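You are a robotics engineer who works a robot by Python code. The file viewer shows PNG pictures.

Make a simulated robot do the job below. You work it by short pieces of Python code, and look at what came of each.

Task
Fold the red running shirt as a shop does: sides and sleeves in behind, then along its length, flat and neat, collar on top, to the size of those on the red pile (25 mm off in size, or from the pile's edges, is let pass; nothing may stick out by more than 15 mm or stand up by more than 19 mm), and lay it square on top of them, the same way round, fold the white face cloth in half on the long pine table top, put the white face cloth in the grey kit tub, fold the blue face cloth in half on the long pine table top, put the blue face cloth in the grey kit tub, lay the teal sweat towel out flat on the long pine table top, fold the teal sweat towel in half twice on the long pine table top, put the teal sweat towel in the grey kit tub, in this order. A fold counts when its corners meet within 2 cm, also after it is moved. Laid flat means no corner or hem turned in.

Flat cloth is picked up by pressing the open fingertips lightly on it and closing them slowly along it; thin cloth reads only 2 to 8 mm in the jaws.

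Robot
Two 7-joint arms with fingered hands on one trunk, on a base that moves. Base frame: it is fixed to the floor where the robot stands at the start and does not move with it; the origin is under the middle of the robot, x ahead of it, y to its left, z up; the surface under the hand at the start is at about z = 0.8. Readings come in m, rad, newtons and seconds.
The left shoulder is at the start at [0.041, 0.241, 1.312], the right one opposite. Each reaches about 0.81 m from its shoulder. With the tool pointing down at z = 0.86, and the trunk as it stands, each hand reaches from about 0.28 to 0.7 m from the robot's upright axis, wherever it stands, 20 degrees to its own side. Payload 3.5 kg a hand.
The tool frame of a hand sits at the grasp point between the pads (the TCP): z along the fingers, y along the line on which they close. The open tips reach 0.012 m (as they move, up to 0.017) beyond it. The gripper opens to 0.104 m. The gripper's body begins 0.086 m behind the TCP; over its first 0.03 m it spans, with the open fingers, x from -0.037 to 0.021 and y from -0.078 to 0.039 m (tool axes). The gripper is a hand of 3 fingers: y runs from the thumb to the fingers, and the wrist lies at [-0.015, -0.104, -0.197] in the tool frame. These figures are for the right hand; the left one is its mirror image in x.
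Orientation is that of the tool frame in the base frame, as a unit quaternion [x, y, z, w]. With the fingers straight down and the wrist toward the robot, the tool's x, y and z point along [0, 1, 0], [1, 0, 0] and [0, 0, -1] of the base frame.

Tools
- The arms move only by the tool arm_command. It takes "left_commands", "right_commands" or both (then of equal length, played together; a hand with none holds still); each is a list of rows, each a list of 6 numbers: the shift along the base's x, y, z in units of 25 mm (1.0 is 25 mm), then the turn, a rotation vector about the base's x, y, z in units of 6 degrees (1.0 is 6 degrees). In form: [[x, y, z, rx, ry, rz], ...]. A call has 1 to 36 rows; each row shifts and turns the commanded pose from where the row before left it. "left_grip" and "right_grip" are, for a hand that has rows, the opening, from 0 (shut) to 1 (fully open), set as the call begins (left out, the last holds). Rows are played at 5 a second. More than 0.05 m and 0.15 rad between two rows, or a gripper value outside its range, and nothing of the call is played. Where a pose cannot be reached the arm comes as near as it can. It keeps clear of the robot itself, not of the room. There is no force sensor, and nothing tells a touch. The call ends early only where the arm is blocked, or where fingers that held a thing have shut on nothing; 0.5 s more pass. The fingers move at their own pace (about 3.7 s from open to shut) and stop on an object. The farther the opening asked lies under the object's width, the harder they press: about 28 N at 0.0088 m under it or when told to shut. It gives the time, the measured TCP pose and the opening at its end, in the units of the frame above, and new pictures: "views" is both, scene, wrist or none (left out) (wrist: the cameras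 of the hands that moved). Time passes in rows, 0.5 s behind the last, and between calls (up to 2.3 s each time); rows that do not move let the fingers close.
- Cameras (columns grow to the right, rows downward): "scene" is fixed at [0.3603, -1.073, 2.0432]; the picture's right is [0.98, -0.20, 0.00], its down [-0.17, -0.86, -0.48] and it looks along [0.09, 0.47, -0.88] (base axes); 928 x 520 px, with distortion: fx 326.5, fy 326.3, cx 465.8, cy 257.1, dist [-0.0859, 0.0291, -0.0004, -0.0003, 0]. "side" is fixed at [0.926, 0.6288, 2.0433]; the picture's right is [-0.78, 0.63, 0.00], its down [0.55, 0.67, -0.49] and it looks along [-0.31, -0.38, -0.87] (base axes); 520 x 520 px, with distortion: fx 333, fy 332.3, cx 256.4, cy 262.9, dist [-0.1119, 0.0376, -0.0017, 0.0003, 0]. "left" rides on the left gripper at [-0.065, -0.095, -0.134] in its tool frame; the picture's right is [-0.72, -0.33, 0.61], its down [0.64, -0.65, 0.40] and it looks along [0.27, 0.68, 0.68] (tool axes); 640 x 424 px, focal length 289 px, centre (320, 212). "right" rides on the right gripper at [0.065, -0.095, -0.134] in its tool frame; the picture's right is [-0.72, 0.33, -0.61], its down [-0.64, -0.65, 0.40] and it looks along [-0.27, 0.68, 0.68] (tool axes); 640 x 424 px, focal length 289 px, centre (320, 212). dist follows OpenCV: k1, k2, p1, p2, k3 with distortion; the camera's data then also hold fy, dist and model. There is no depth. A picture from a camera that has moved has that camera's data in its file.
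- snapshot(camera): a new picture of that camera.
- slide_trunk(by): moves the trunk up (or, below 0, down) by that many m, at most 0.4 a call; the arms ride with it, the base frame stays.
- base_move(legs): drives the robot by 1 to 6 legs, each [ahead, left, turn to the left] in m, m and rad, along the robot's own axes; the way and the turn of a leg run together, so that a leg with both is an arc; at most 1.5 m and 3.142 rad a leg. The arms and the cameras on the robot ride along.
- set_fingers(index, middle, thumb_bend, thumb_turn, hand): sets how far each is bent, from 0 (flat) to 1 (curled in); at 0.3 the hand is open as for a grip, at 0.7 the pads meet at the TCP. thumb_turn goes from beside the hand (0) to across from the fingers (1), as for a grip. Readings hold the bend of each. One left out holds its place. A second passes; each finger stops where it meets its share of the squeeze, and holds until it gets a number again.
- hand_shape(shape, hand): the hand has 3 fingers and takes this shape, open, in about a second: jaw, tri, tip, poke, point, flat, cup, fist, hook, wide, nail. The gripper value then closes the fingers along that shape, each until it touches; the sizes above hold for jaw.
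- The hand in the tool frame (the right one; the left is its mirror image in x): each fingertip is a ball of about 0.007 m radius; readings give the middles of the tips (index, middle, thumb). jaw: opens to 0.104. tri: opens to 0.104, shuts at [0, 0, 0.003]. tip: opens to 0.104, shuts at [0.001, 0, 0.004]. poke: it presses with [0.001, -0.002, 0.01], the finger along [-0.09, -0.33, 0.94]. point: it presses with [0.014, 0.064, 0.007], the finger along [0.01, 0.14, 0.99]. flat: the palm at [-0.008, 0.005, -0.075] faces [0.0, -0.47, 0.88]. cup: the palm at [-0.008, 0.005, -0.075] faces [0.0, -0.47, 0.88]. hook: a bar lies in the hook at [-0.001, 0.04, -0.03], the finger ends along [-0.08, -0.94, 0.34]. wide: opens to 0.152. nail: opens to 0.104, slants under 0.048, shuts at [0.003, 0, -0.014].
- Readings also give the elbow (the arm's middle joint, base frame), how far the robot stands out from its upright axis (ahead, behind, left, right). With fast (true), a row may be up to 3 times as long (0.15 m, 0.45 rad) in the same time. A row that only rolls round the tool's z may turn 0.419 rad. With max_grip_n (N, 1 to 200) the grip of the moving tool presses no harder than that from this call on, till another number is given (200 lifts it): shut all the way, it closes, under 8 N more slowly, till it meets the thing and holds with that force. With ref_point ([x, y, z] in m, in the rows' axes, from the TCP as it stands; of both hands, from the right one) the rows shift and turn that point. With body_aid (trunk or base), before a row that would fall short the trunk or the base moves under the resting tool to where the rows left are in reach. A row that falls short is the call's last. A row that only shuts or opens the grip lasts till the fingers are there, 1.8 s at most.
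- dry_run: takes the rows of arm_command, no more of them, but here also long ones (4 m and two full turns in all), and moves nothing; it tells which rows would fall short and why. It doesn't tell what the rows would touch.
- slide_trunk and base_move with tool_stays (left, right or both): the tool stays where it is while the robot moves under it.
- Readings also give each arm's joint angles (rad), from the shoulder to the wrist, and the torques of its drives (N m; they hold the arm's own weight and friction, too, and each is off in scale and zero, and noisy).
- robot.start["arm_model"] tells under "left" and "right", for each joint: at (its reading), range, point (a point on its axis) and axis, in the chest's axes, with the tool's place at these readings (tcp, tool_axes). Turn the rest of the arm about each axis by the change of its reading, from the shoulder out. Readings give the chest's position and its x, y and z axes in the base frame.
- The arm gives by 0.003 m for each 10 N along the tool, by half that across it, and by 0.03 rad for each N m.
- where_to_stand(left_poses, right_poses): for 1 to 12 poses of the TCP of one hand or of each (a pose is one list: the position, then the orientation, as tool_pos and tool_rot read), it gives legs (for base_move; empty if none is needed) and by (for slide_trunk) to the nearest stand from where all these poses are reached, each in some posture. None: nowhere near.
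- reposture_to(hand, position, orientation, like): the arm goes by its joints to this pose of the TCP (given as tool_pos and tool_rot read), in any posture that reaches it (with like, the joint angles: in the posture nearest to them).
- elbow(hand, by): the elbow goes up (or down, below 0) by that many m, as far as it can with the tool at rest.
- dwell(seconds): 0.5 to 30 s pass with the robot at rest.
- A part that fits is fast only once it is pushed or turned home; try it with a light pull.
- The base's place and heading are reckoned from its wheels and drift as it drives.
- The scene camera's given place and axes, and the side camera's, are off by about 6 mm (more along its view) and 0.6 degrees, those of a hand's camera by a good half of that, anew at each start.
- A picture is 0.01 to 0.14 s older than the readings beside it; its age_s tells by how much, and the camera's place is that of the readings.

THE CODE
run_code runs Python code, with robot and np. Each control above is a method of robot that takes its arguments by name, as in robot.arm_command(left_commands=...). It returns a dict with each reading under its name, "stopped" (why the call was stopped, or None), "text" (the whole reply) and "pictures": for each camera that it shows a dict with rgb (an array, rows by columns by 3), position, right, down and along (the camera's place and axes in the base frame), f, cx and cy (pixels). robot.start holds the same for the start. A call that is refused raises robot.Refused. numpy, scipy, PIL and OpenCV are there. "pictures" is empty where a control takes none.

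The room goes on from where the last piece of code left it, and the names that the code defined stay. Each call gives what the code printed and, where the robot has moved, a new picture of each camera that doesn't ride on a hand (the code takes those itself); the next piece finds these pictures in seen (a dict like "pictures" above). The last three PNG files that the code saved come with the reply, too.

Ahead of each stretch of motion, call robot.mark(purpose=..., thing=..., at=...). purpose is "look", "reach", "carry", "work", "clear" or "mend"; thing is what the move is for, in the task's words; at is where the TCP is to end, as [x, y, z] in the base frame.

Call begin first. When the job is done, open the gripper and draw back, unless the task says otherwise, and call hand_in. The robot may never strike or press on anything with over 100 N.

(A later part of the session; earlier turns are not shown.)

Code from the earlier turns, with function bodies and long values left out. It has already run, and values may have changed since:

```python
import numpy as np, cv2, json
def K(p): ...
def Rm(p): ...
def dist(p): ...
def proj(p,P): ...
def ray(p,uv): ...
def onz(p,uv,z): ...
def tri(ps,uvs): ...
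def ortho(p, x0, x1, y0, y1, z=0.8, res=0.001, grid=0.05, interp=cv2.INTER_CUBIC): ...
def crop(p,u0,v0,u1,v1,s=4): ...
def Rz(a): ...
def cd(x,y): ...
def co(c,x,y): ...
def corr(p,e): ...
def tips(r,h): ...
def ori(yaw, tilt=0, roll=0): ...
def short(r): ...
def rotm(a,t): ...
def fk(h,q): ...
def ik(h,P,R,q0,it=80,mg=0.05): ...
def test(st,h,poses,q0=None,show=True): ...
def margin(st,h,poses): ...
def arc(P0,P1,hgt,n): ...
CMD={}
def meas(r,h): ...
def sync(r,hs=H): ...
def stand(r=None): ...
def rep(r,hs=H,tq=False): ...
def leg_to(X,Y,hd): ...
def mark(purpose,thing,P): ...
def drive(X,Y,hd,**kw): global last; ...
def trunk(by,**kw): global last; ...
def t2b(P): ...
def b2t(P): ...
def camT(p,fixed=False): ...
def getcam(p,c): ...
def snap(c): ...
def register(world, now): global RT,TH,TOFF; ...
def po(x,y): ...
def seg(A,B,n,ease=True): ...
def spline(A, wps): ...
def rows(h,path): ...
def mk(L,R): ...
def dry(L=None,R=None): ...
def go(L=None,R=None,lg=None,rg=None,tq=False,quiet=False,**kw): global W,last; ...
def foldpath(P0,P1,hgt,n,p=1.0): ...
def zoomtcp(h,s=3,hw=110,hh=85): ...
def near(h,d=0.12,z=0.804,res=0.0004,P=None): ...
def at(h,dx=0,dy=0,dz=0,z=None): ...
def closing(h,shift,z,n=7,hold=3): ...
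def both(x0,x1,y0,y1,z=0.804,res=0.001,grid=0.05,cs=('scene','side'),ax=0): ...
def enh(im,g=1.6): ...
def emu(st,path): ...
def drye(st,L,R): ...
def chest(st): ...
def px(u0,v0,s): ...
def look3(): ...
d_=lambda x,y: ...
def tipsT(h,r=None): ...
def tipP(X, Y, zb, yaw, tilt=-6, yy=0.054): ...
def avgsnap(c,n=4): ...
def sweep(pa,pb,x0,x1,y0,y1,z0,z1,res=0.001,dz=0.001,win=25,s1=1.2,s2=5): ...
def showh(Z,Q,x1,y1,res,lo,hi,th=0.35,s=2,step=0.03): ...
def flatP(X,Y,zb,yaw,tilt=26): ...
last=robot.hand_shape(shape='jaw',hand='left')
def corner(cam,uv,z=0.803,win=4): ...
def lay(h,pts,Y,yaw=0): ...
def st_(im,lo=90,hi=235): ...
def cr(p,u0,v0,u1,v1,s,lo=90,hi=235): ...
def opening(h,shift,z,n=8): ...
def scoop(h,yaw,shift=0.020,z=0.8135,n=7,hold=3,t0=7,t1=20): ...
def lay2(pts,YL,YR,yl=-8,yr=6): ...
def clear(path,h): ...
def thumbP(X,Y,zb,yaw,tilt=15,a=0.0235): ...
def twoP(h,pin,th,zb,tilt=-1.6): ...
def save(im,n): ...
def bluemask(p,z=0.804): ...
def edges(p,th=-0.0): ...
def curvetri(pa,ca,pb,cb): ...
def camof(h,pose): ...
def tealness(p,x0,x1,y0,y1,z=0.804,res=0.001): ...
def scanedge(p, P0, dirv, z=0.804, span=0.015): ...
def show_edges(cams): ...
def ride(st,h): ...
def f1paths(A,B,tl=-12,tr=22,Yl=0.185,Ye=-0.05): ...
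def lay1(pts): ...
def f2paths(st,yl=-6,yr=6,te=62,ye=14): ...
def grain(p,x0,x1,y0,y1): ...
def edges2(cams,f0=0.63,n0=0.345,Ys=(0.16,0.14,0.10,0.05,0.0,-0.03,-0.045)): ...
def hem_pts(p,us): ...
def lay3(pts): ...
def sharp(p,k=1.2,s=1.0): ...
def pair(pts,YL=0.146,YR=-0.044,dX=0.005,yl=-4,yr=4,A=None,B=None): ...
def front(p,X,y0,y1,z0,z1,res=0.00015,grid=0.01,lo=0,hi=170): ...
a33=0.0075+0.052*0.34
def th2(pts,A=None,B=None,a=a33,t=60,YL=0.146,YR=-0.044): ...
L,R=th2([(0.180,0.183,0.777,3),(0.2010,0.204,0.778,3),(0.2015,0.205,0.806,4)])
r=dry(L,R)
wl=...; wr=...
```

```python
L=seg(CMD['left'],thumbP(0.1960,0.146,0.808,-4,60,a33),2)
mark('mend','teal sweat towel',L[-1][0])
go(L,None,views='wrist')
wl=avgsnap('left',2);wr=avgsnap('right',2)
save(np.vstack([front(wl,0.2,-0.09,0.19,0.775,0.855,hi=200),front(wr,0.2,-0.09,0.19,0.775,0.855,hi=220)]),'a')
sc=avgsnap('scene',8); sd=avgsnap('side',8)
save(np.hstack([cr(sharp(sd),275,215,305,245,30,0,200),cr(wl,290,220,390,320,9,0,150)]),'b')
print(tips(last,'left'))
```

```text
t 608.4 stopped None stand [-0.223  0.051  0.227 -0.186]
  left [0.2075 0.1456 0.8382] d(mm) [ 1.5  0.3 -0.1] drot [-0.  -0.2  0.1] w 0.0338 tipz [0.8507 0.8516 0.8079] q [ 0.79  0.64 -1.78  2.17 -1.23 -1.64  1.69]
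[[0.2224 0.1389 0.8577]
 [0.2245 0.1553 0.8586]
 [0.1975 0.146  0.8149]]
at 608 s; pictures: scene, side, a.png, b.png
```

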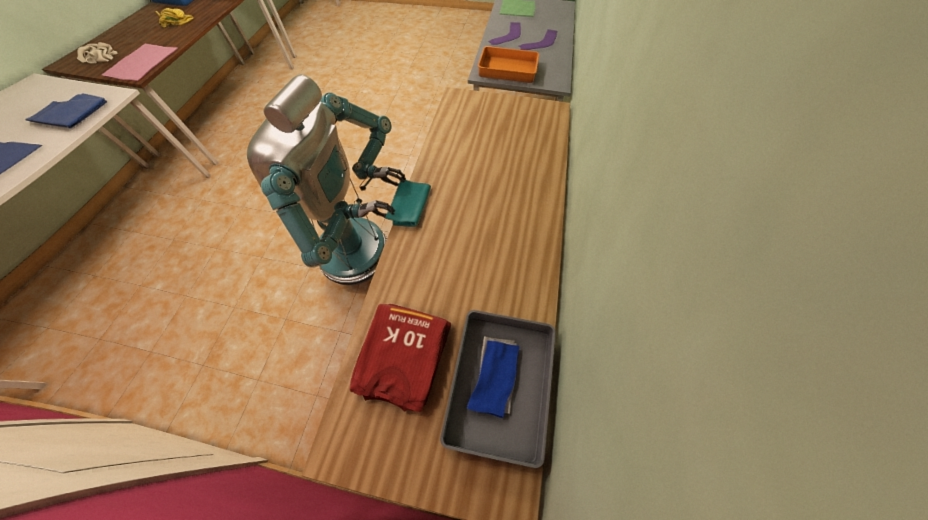

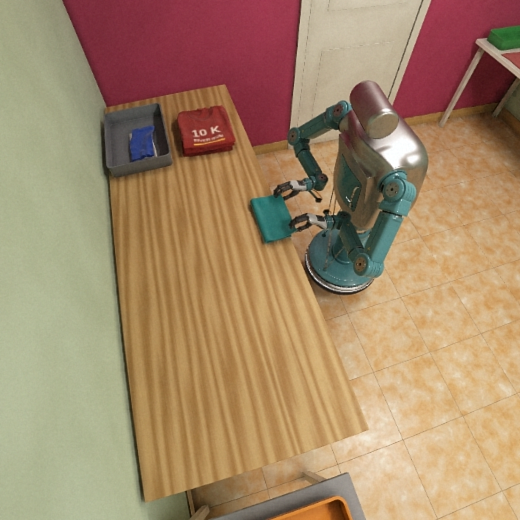

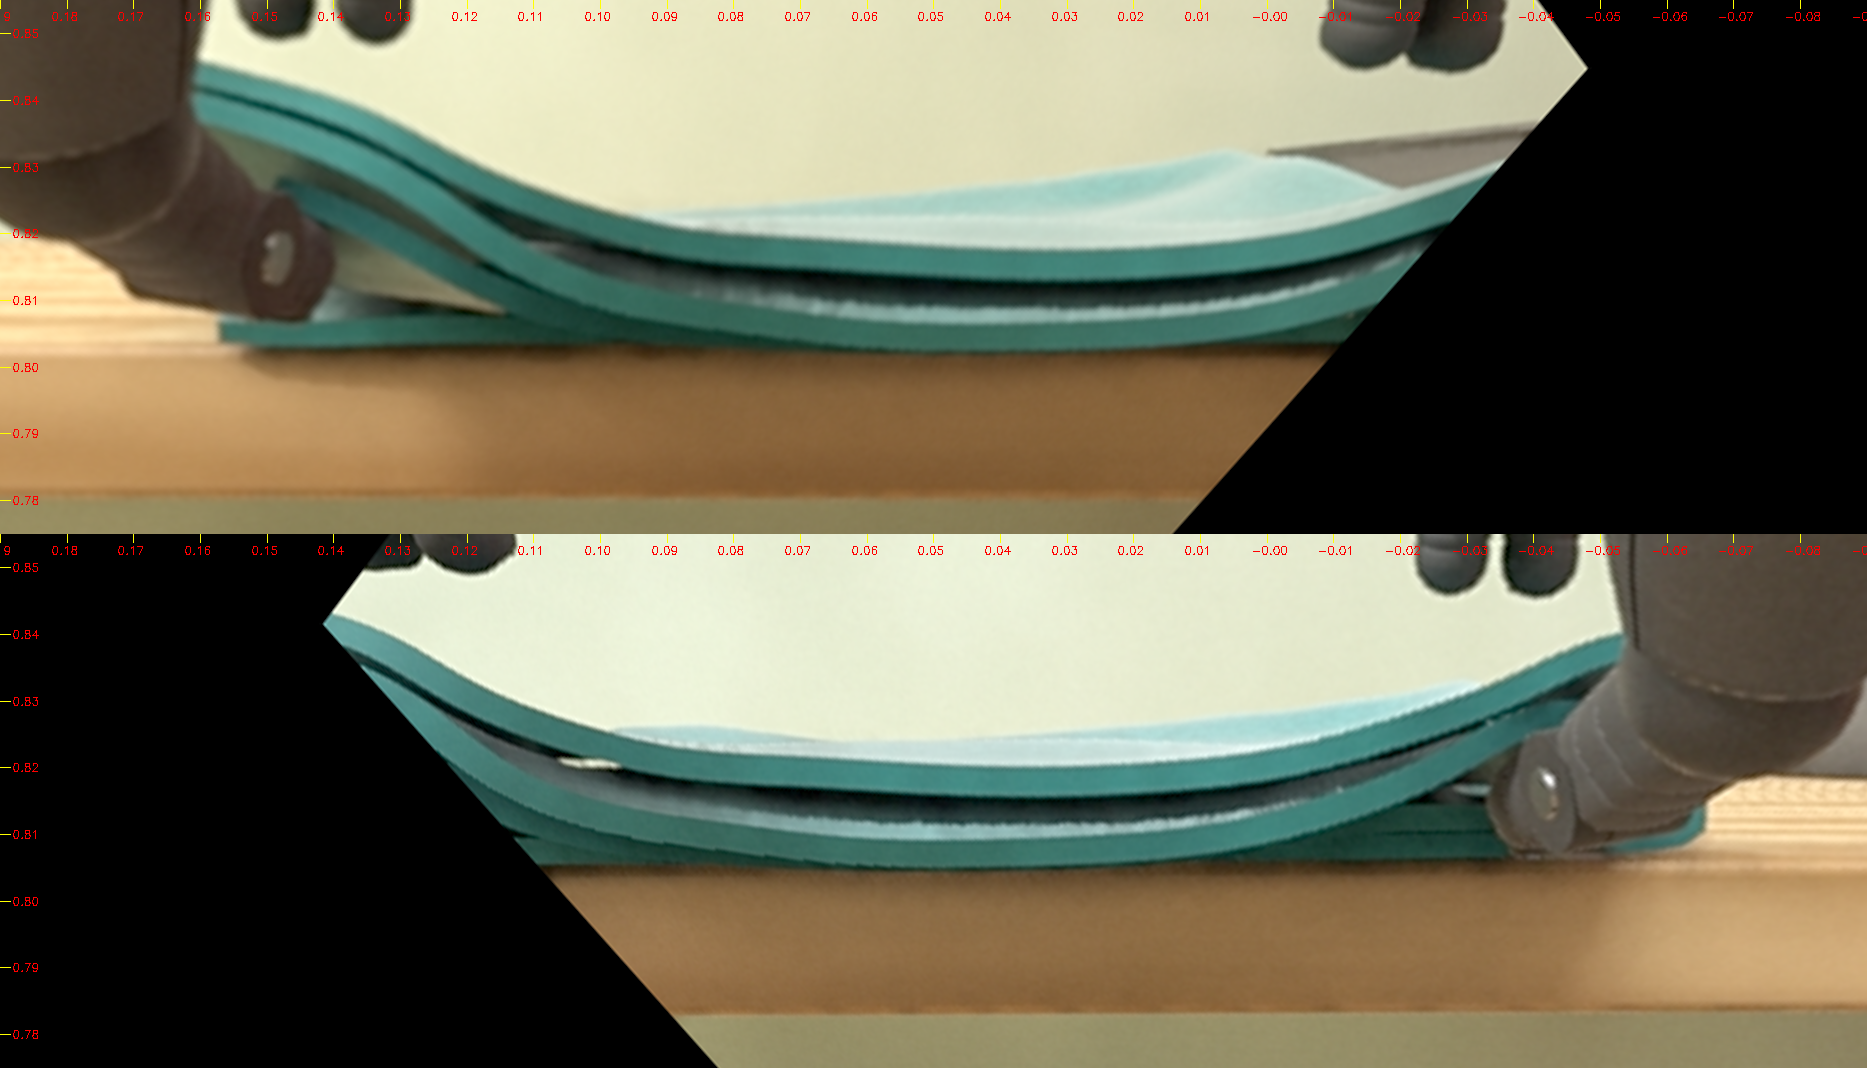

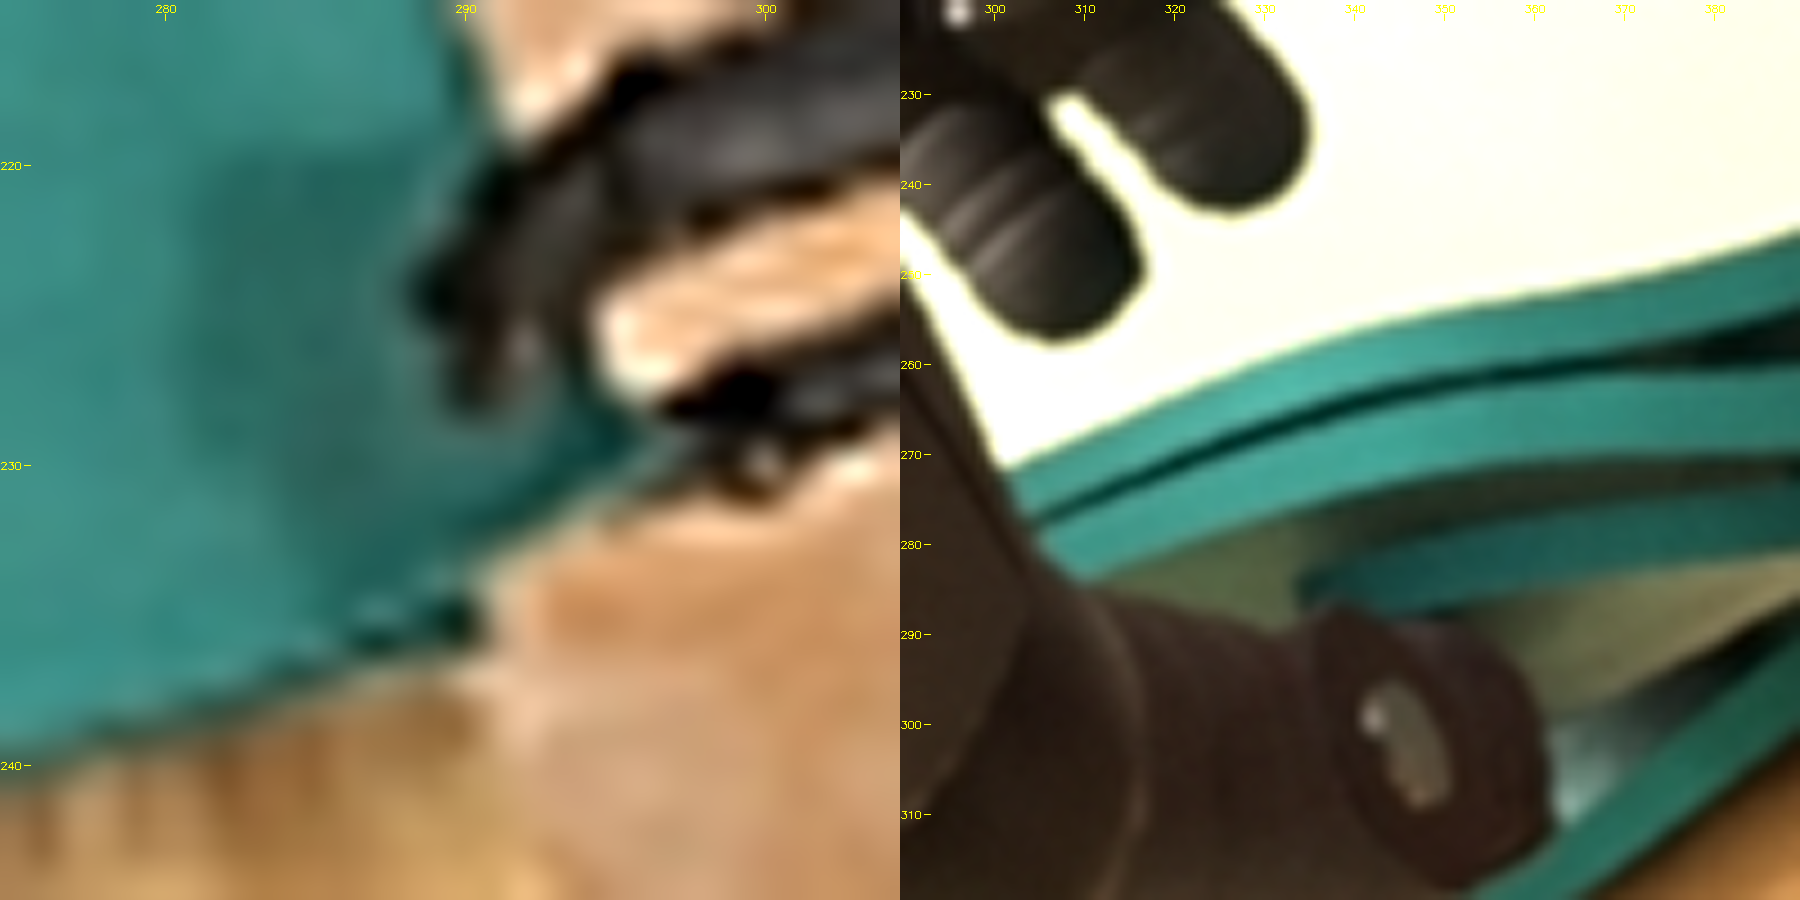

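```python
L=seg(CMD['left'],thumbP(0.1915,0.156,0.808,-4,60,a33),3)
mark('mend','teal sweat towel',L[-1][0])
go(L,None,views='wrist')
wl=avgsnap('left',2);wr=avgsnap('right',2)
save(np.vstack([front(wl,0.2,-0.09,0.19,0.775,0.855,hi=200),front(wr,0.2,-0.09,0.19,0.775,0.855,hi=220)]),'a')
sc=avgsnap('scene',8); sd=avgsnap('side',8)
save(np.hstack([cr(sharp(sd),275,215,305,245,30,0,200),cr(wl,290,220,390,320,9,0,150)]),'b')
print(tips(last,'left'))
```

```text
t 609.4 stopped None stand [-0.223  0.051  0.227 -0.186]
  left [0.2028 0.1554 0.8381] d(mm) [ 1.3  0.1 -0.2] drot [-0.1 -0.1  0.2] w 0.0338 tipz [0.8506 0.8515 0.8078] q [ 0.78  0.68 -1.79  2.19 -1.24 -1.64  1.7 ]
[[0.2177 0.1487 0.8576]
 [0.2198 0.1651 0.8585]
 [0.1927 0.1557 0.8148]]
at 609 s; pictures: scene, side, a.png, b.png
```

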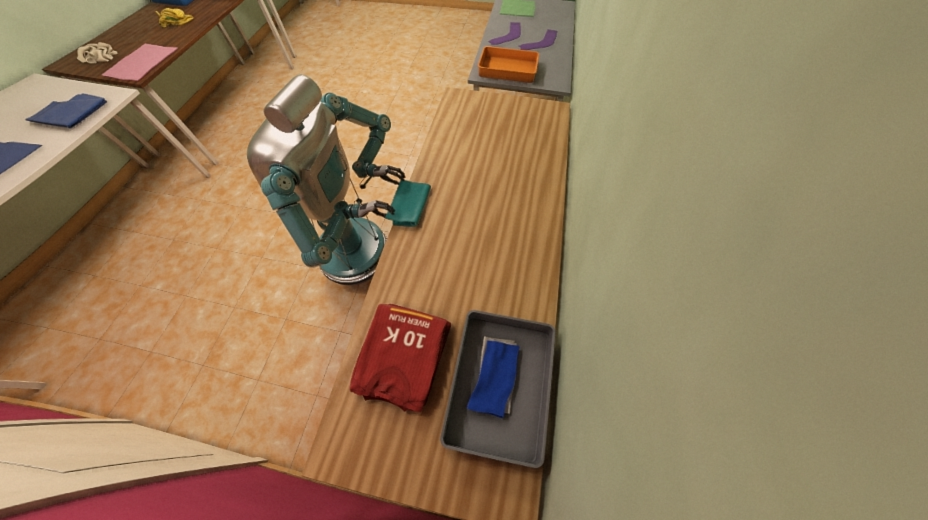

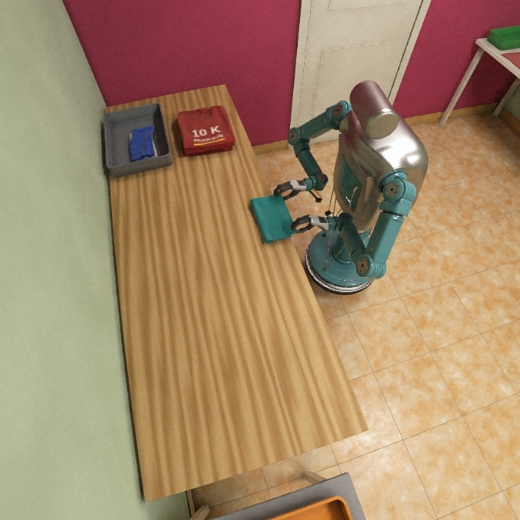

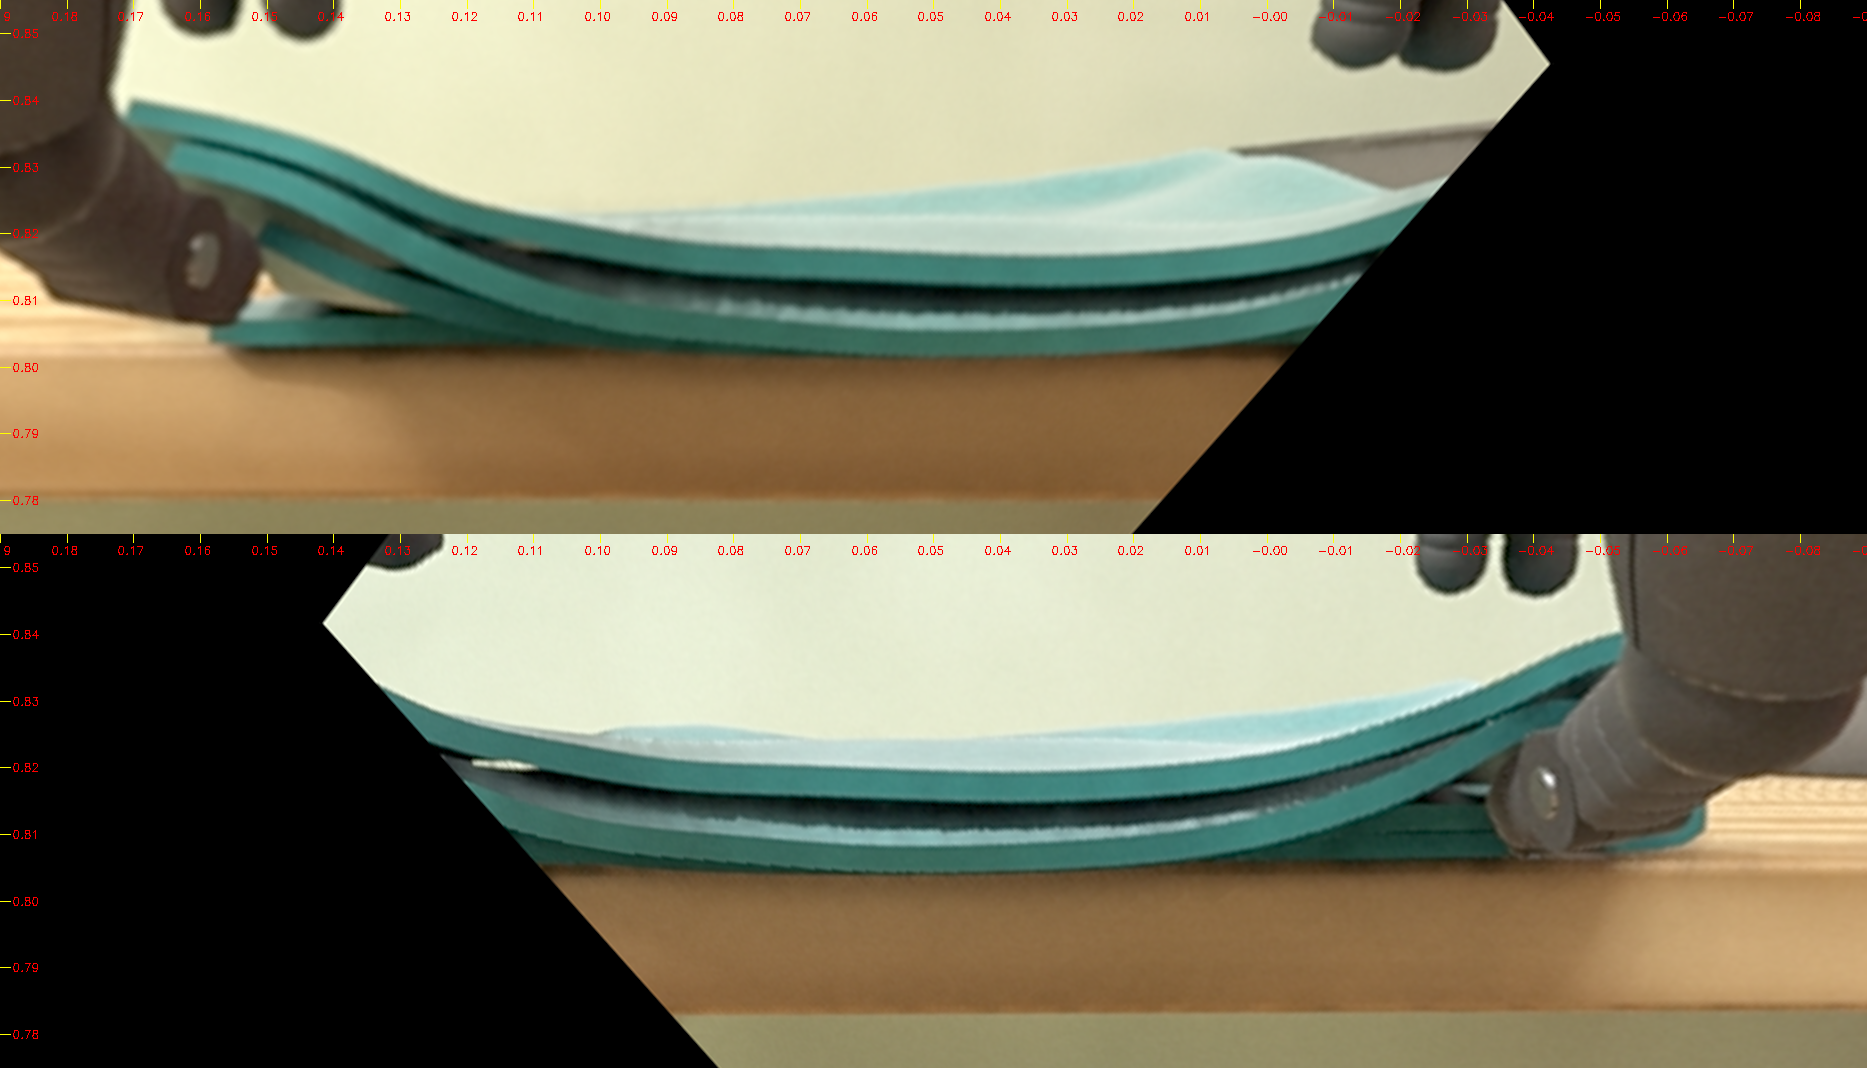

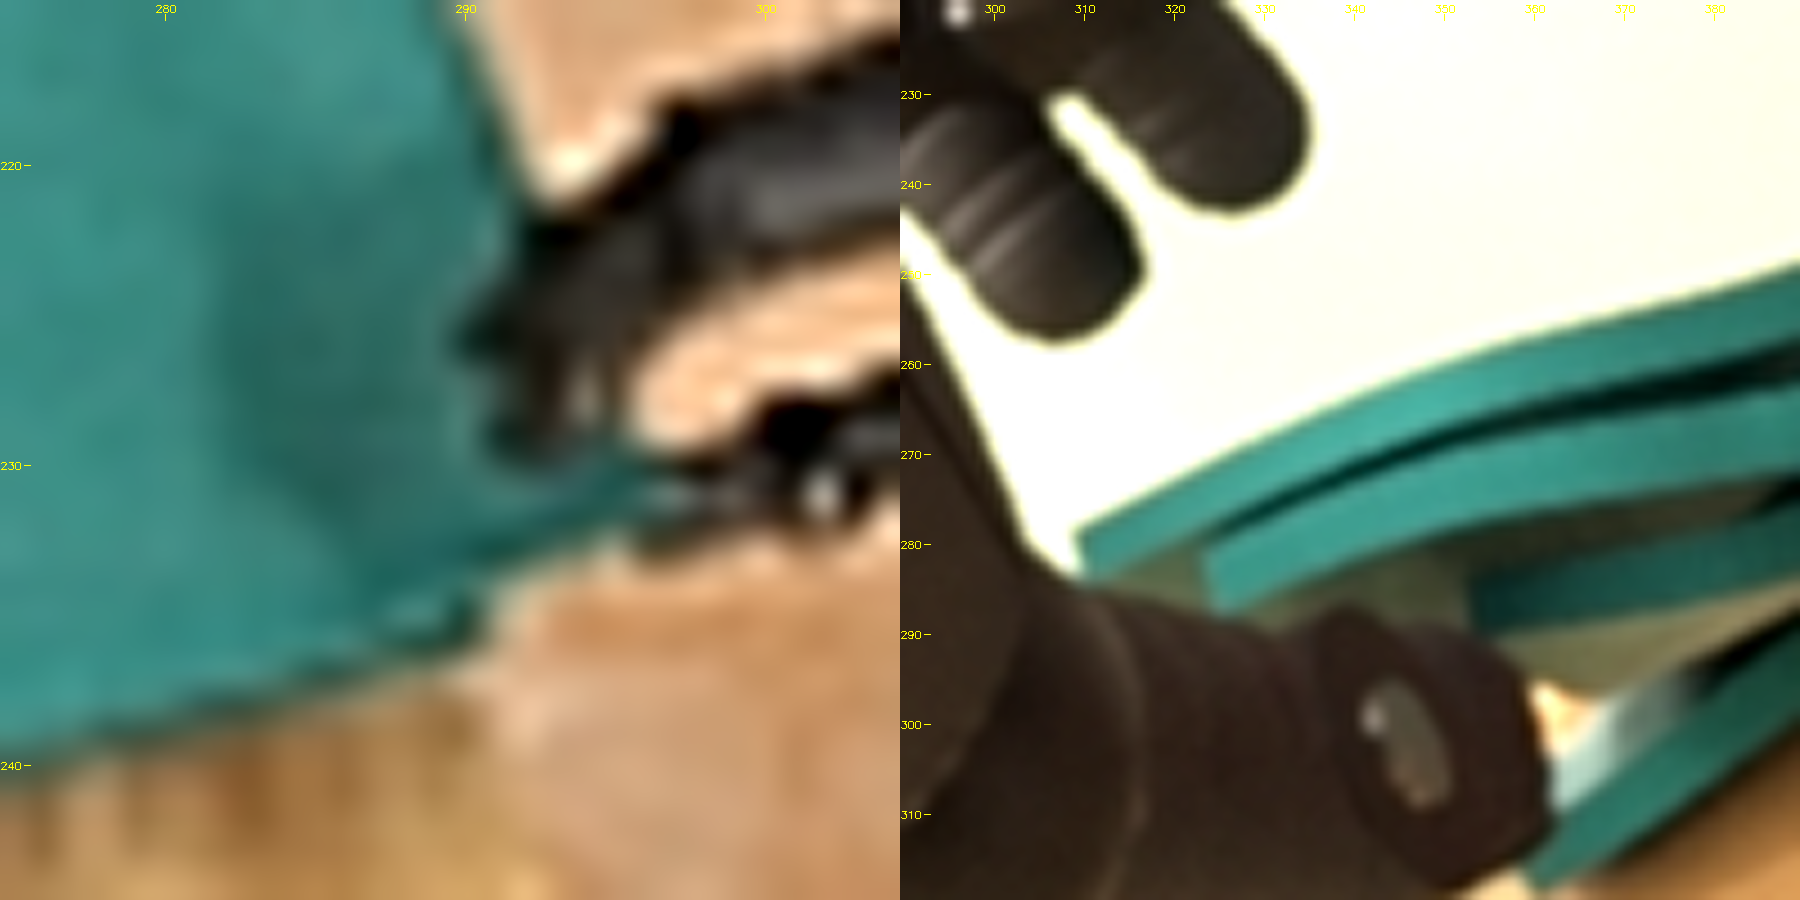

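```python
L=seg(CMD['left'],thumbP(0.1925,0.1610,0.809,-4,60,a33),2)
mark('mend','teal sweat towel',L[-1][0])
go(L,None,views='wrist')
wl=avgsnap('left',2);wr=avgsnap('right',2)
save(np.vstack([front(wl,0.2,-0.09,0.19,0.775,0.855,hi=200),front(wr,0.2,-0.09,0.19,0.775,0.855,hi=220)]),'a')
sc=avgsnap('scene',8); sd=avgsnap('side',8)
save(np.hstack([cr(sharp(sd),275,215,305,245,30,0,200),cr(wl,300,230,400,330,9,0,150)]),'b')
print(tips(last,'left'))
```

```text
t 610.0 stopped None stand [-0.223  0.051  0.227 -0.186]
  left [0.2035 0.1606 0.839 ] d(mm) [ 1.   0.3 -0.3] drot [-0.1 -0.1  0.2] w 0.0338 tipz [0.8515 0.8524 0.8087] q [ 0.78  0.7  -1.78  2.2  -1.24 -1.63  1.71]
[[0.2184 0.1539 0.8585]
 [0.2205 0.1703 0.8594]
 [0.1935 0.161  0.8157]]
at 610 s; pictures: scene, side, a.png, b.png
```

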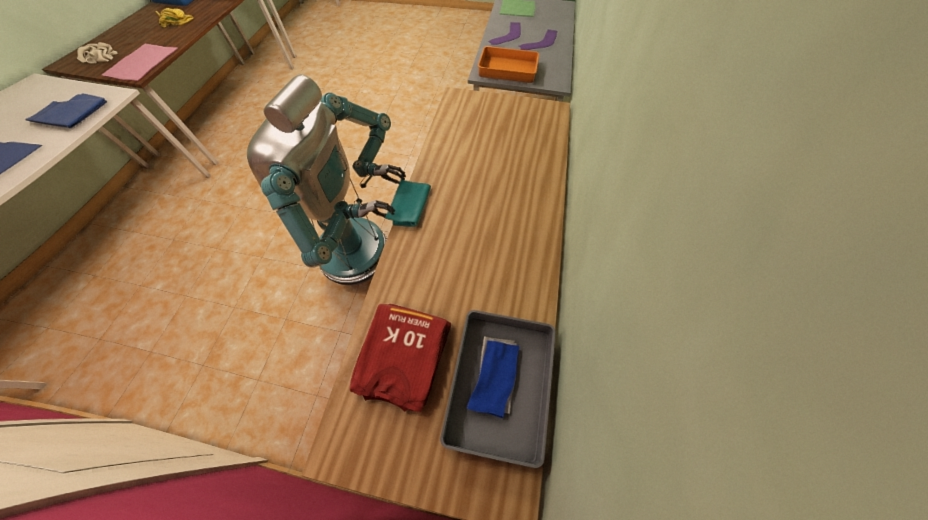

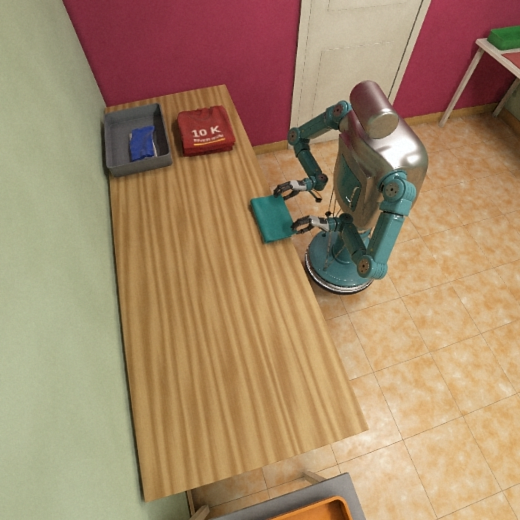

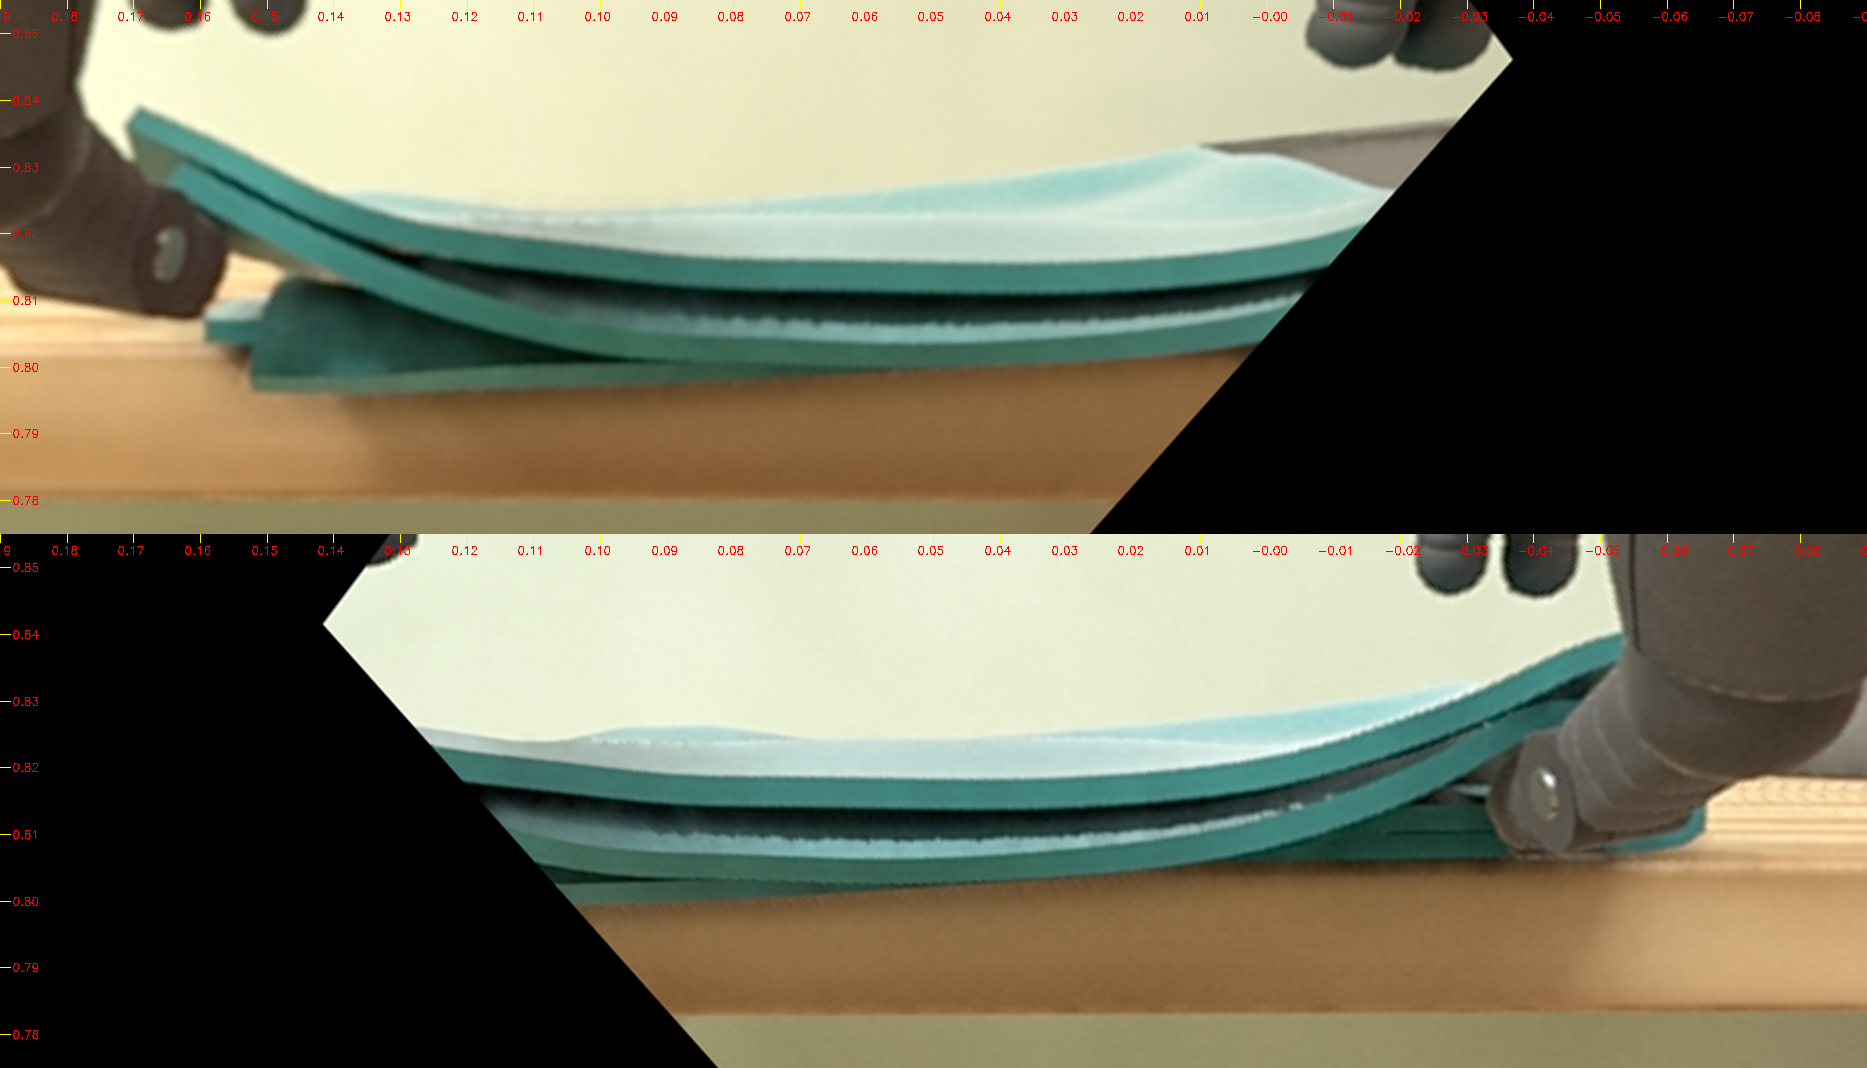

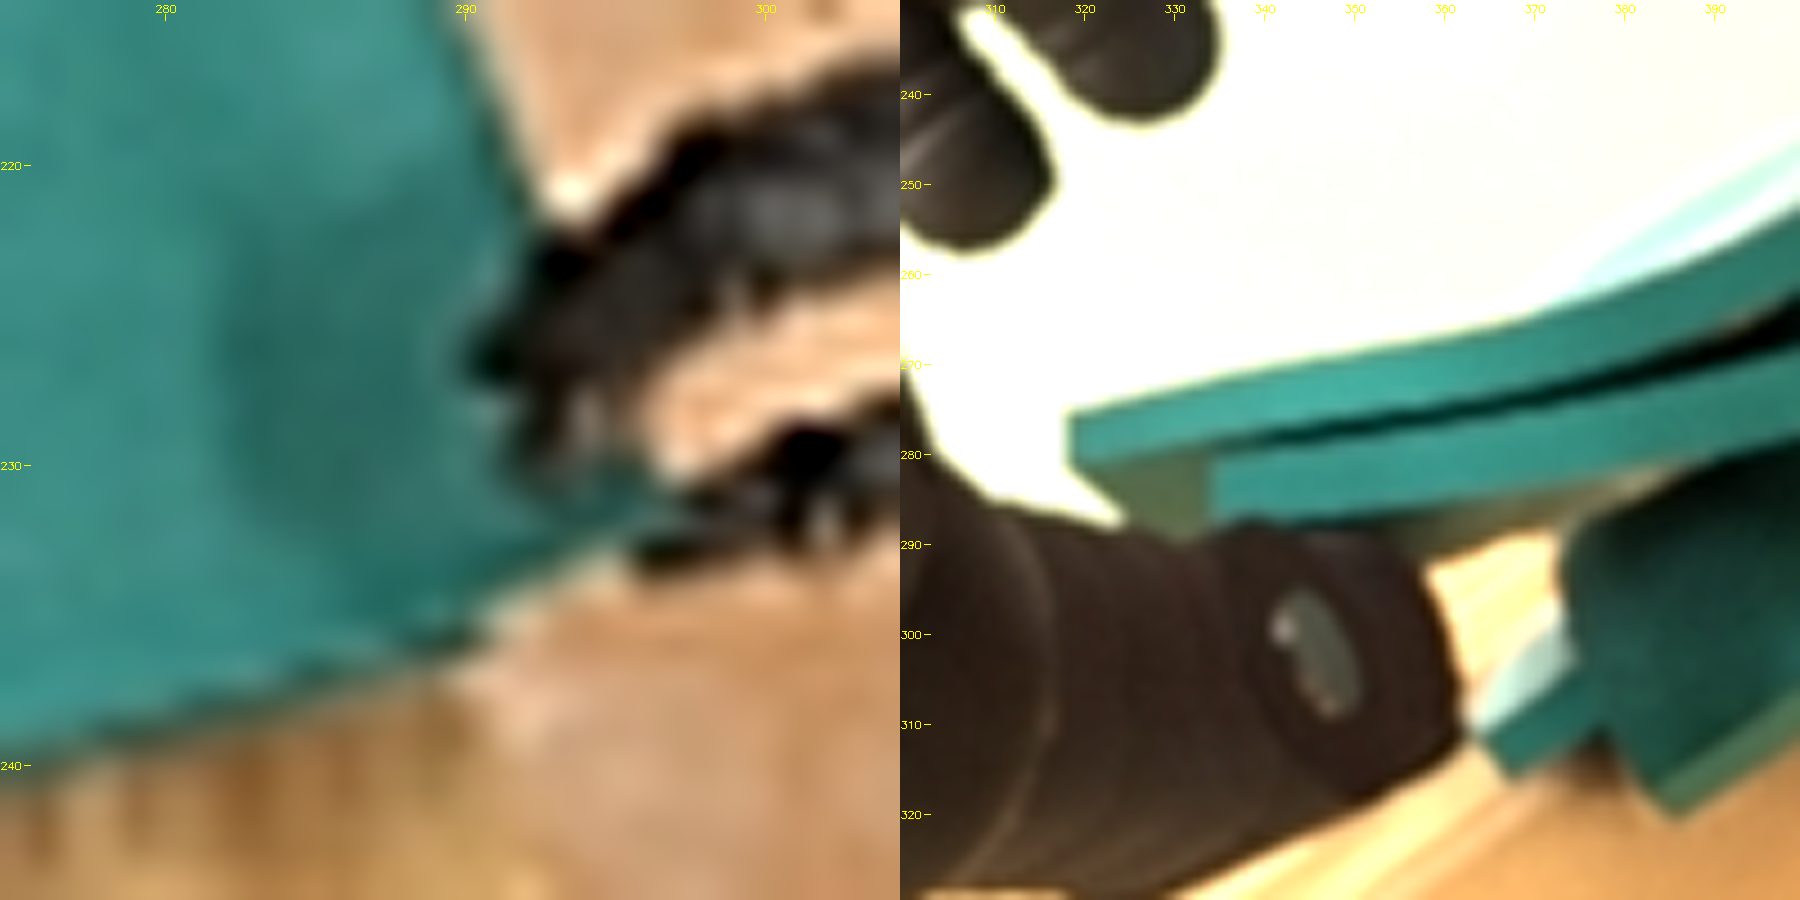

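```python
L=spline(CMD['left'],[thumbP(0.200,0.151,0.812,-4,60,a33)+(2,),thumbP(0.2115,0.148,0.813,-4,60,a33)+(2,)])
R=seg(CMD['right'],thumbP(0.2125,-0.044,0.812,4,60,a33),4)
mark('reach','teal sweat towel',L[-1][0])
go(L,R,views='wrist')
wl=avgsnap('left',2);wr=avgsnap('right',2)
save(np.vstack([front(wl,0.2,-0.09,0.19,0.785,0.865,hi=200),front(wr,0.2,-0.09,0.19,0.785,0.865,hi=220)]),'a')
sc=avgsnap('scene',8); sd=avgsnap('side',8)
save(np.hstack([cr(sharp(sd),275,215,305,245,30,0,200),cr(wl,290,220,390,320,9,0,150)]),'b')
save(np.hstack([ortho(sc,0.13,0.40,-0.13,0.22,z=0.825,res=0.0004),ortho(sd,0.13,0.40,-0.13,0.22,z=0.825,res=0.0004)]),'c')
print(tips(last,'left'),tips(last,'right'))
```

```text
t 611.6 stopped None stand [-0.223  0.051  0.227 -0.186]
  left [0.2227 0.1477 0.843 ] d(mm) [ 1.3  0.4 -0.3] drot [-0.1 -0.1  0.2] w 0.0338 tipz [0.8555 0.8564 0.8127] q [ 0.81  0.65 -1.74  2.17 -1.19 -1.6   1.69]
  right [ 0.2239 -0.0425  0.8418] d(mm) [ 1.4  0.8 -0.5] drot [0.2 0.1 0.1] w 0.0333 tipz [0.8548 0.8544 0.8107] q [ 0.8   0.64 -1.73  2.15 -1.18 -1.6   1.68]
[[0.2376 0.141  0.8625]
 [0.2397 0.1574 0.8634]
 [0.2127 0.1481 0.8197]] [[ 0.2389 -0.036   0.8618]
 [ 0.2404 -0.0517  0.8614]
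 [ 0.2132 -0.0429  0.8177]]
at 612 s; pictures: scene, side, a.png, b.png, c.png
```

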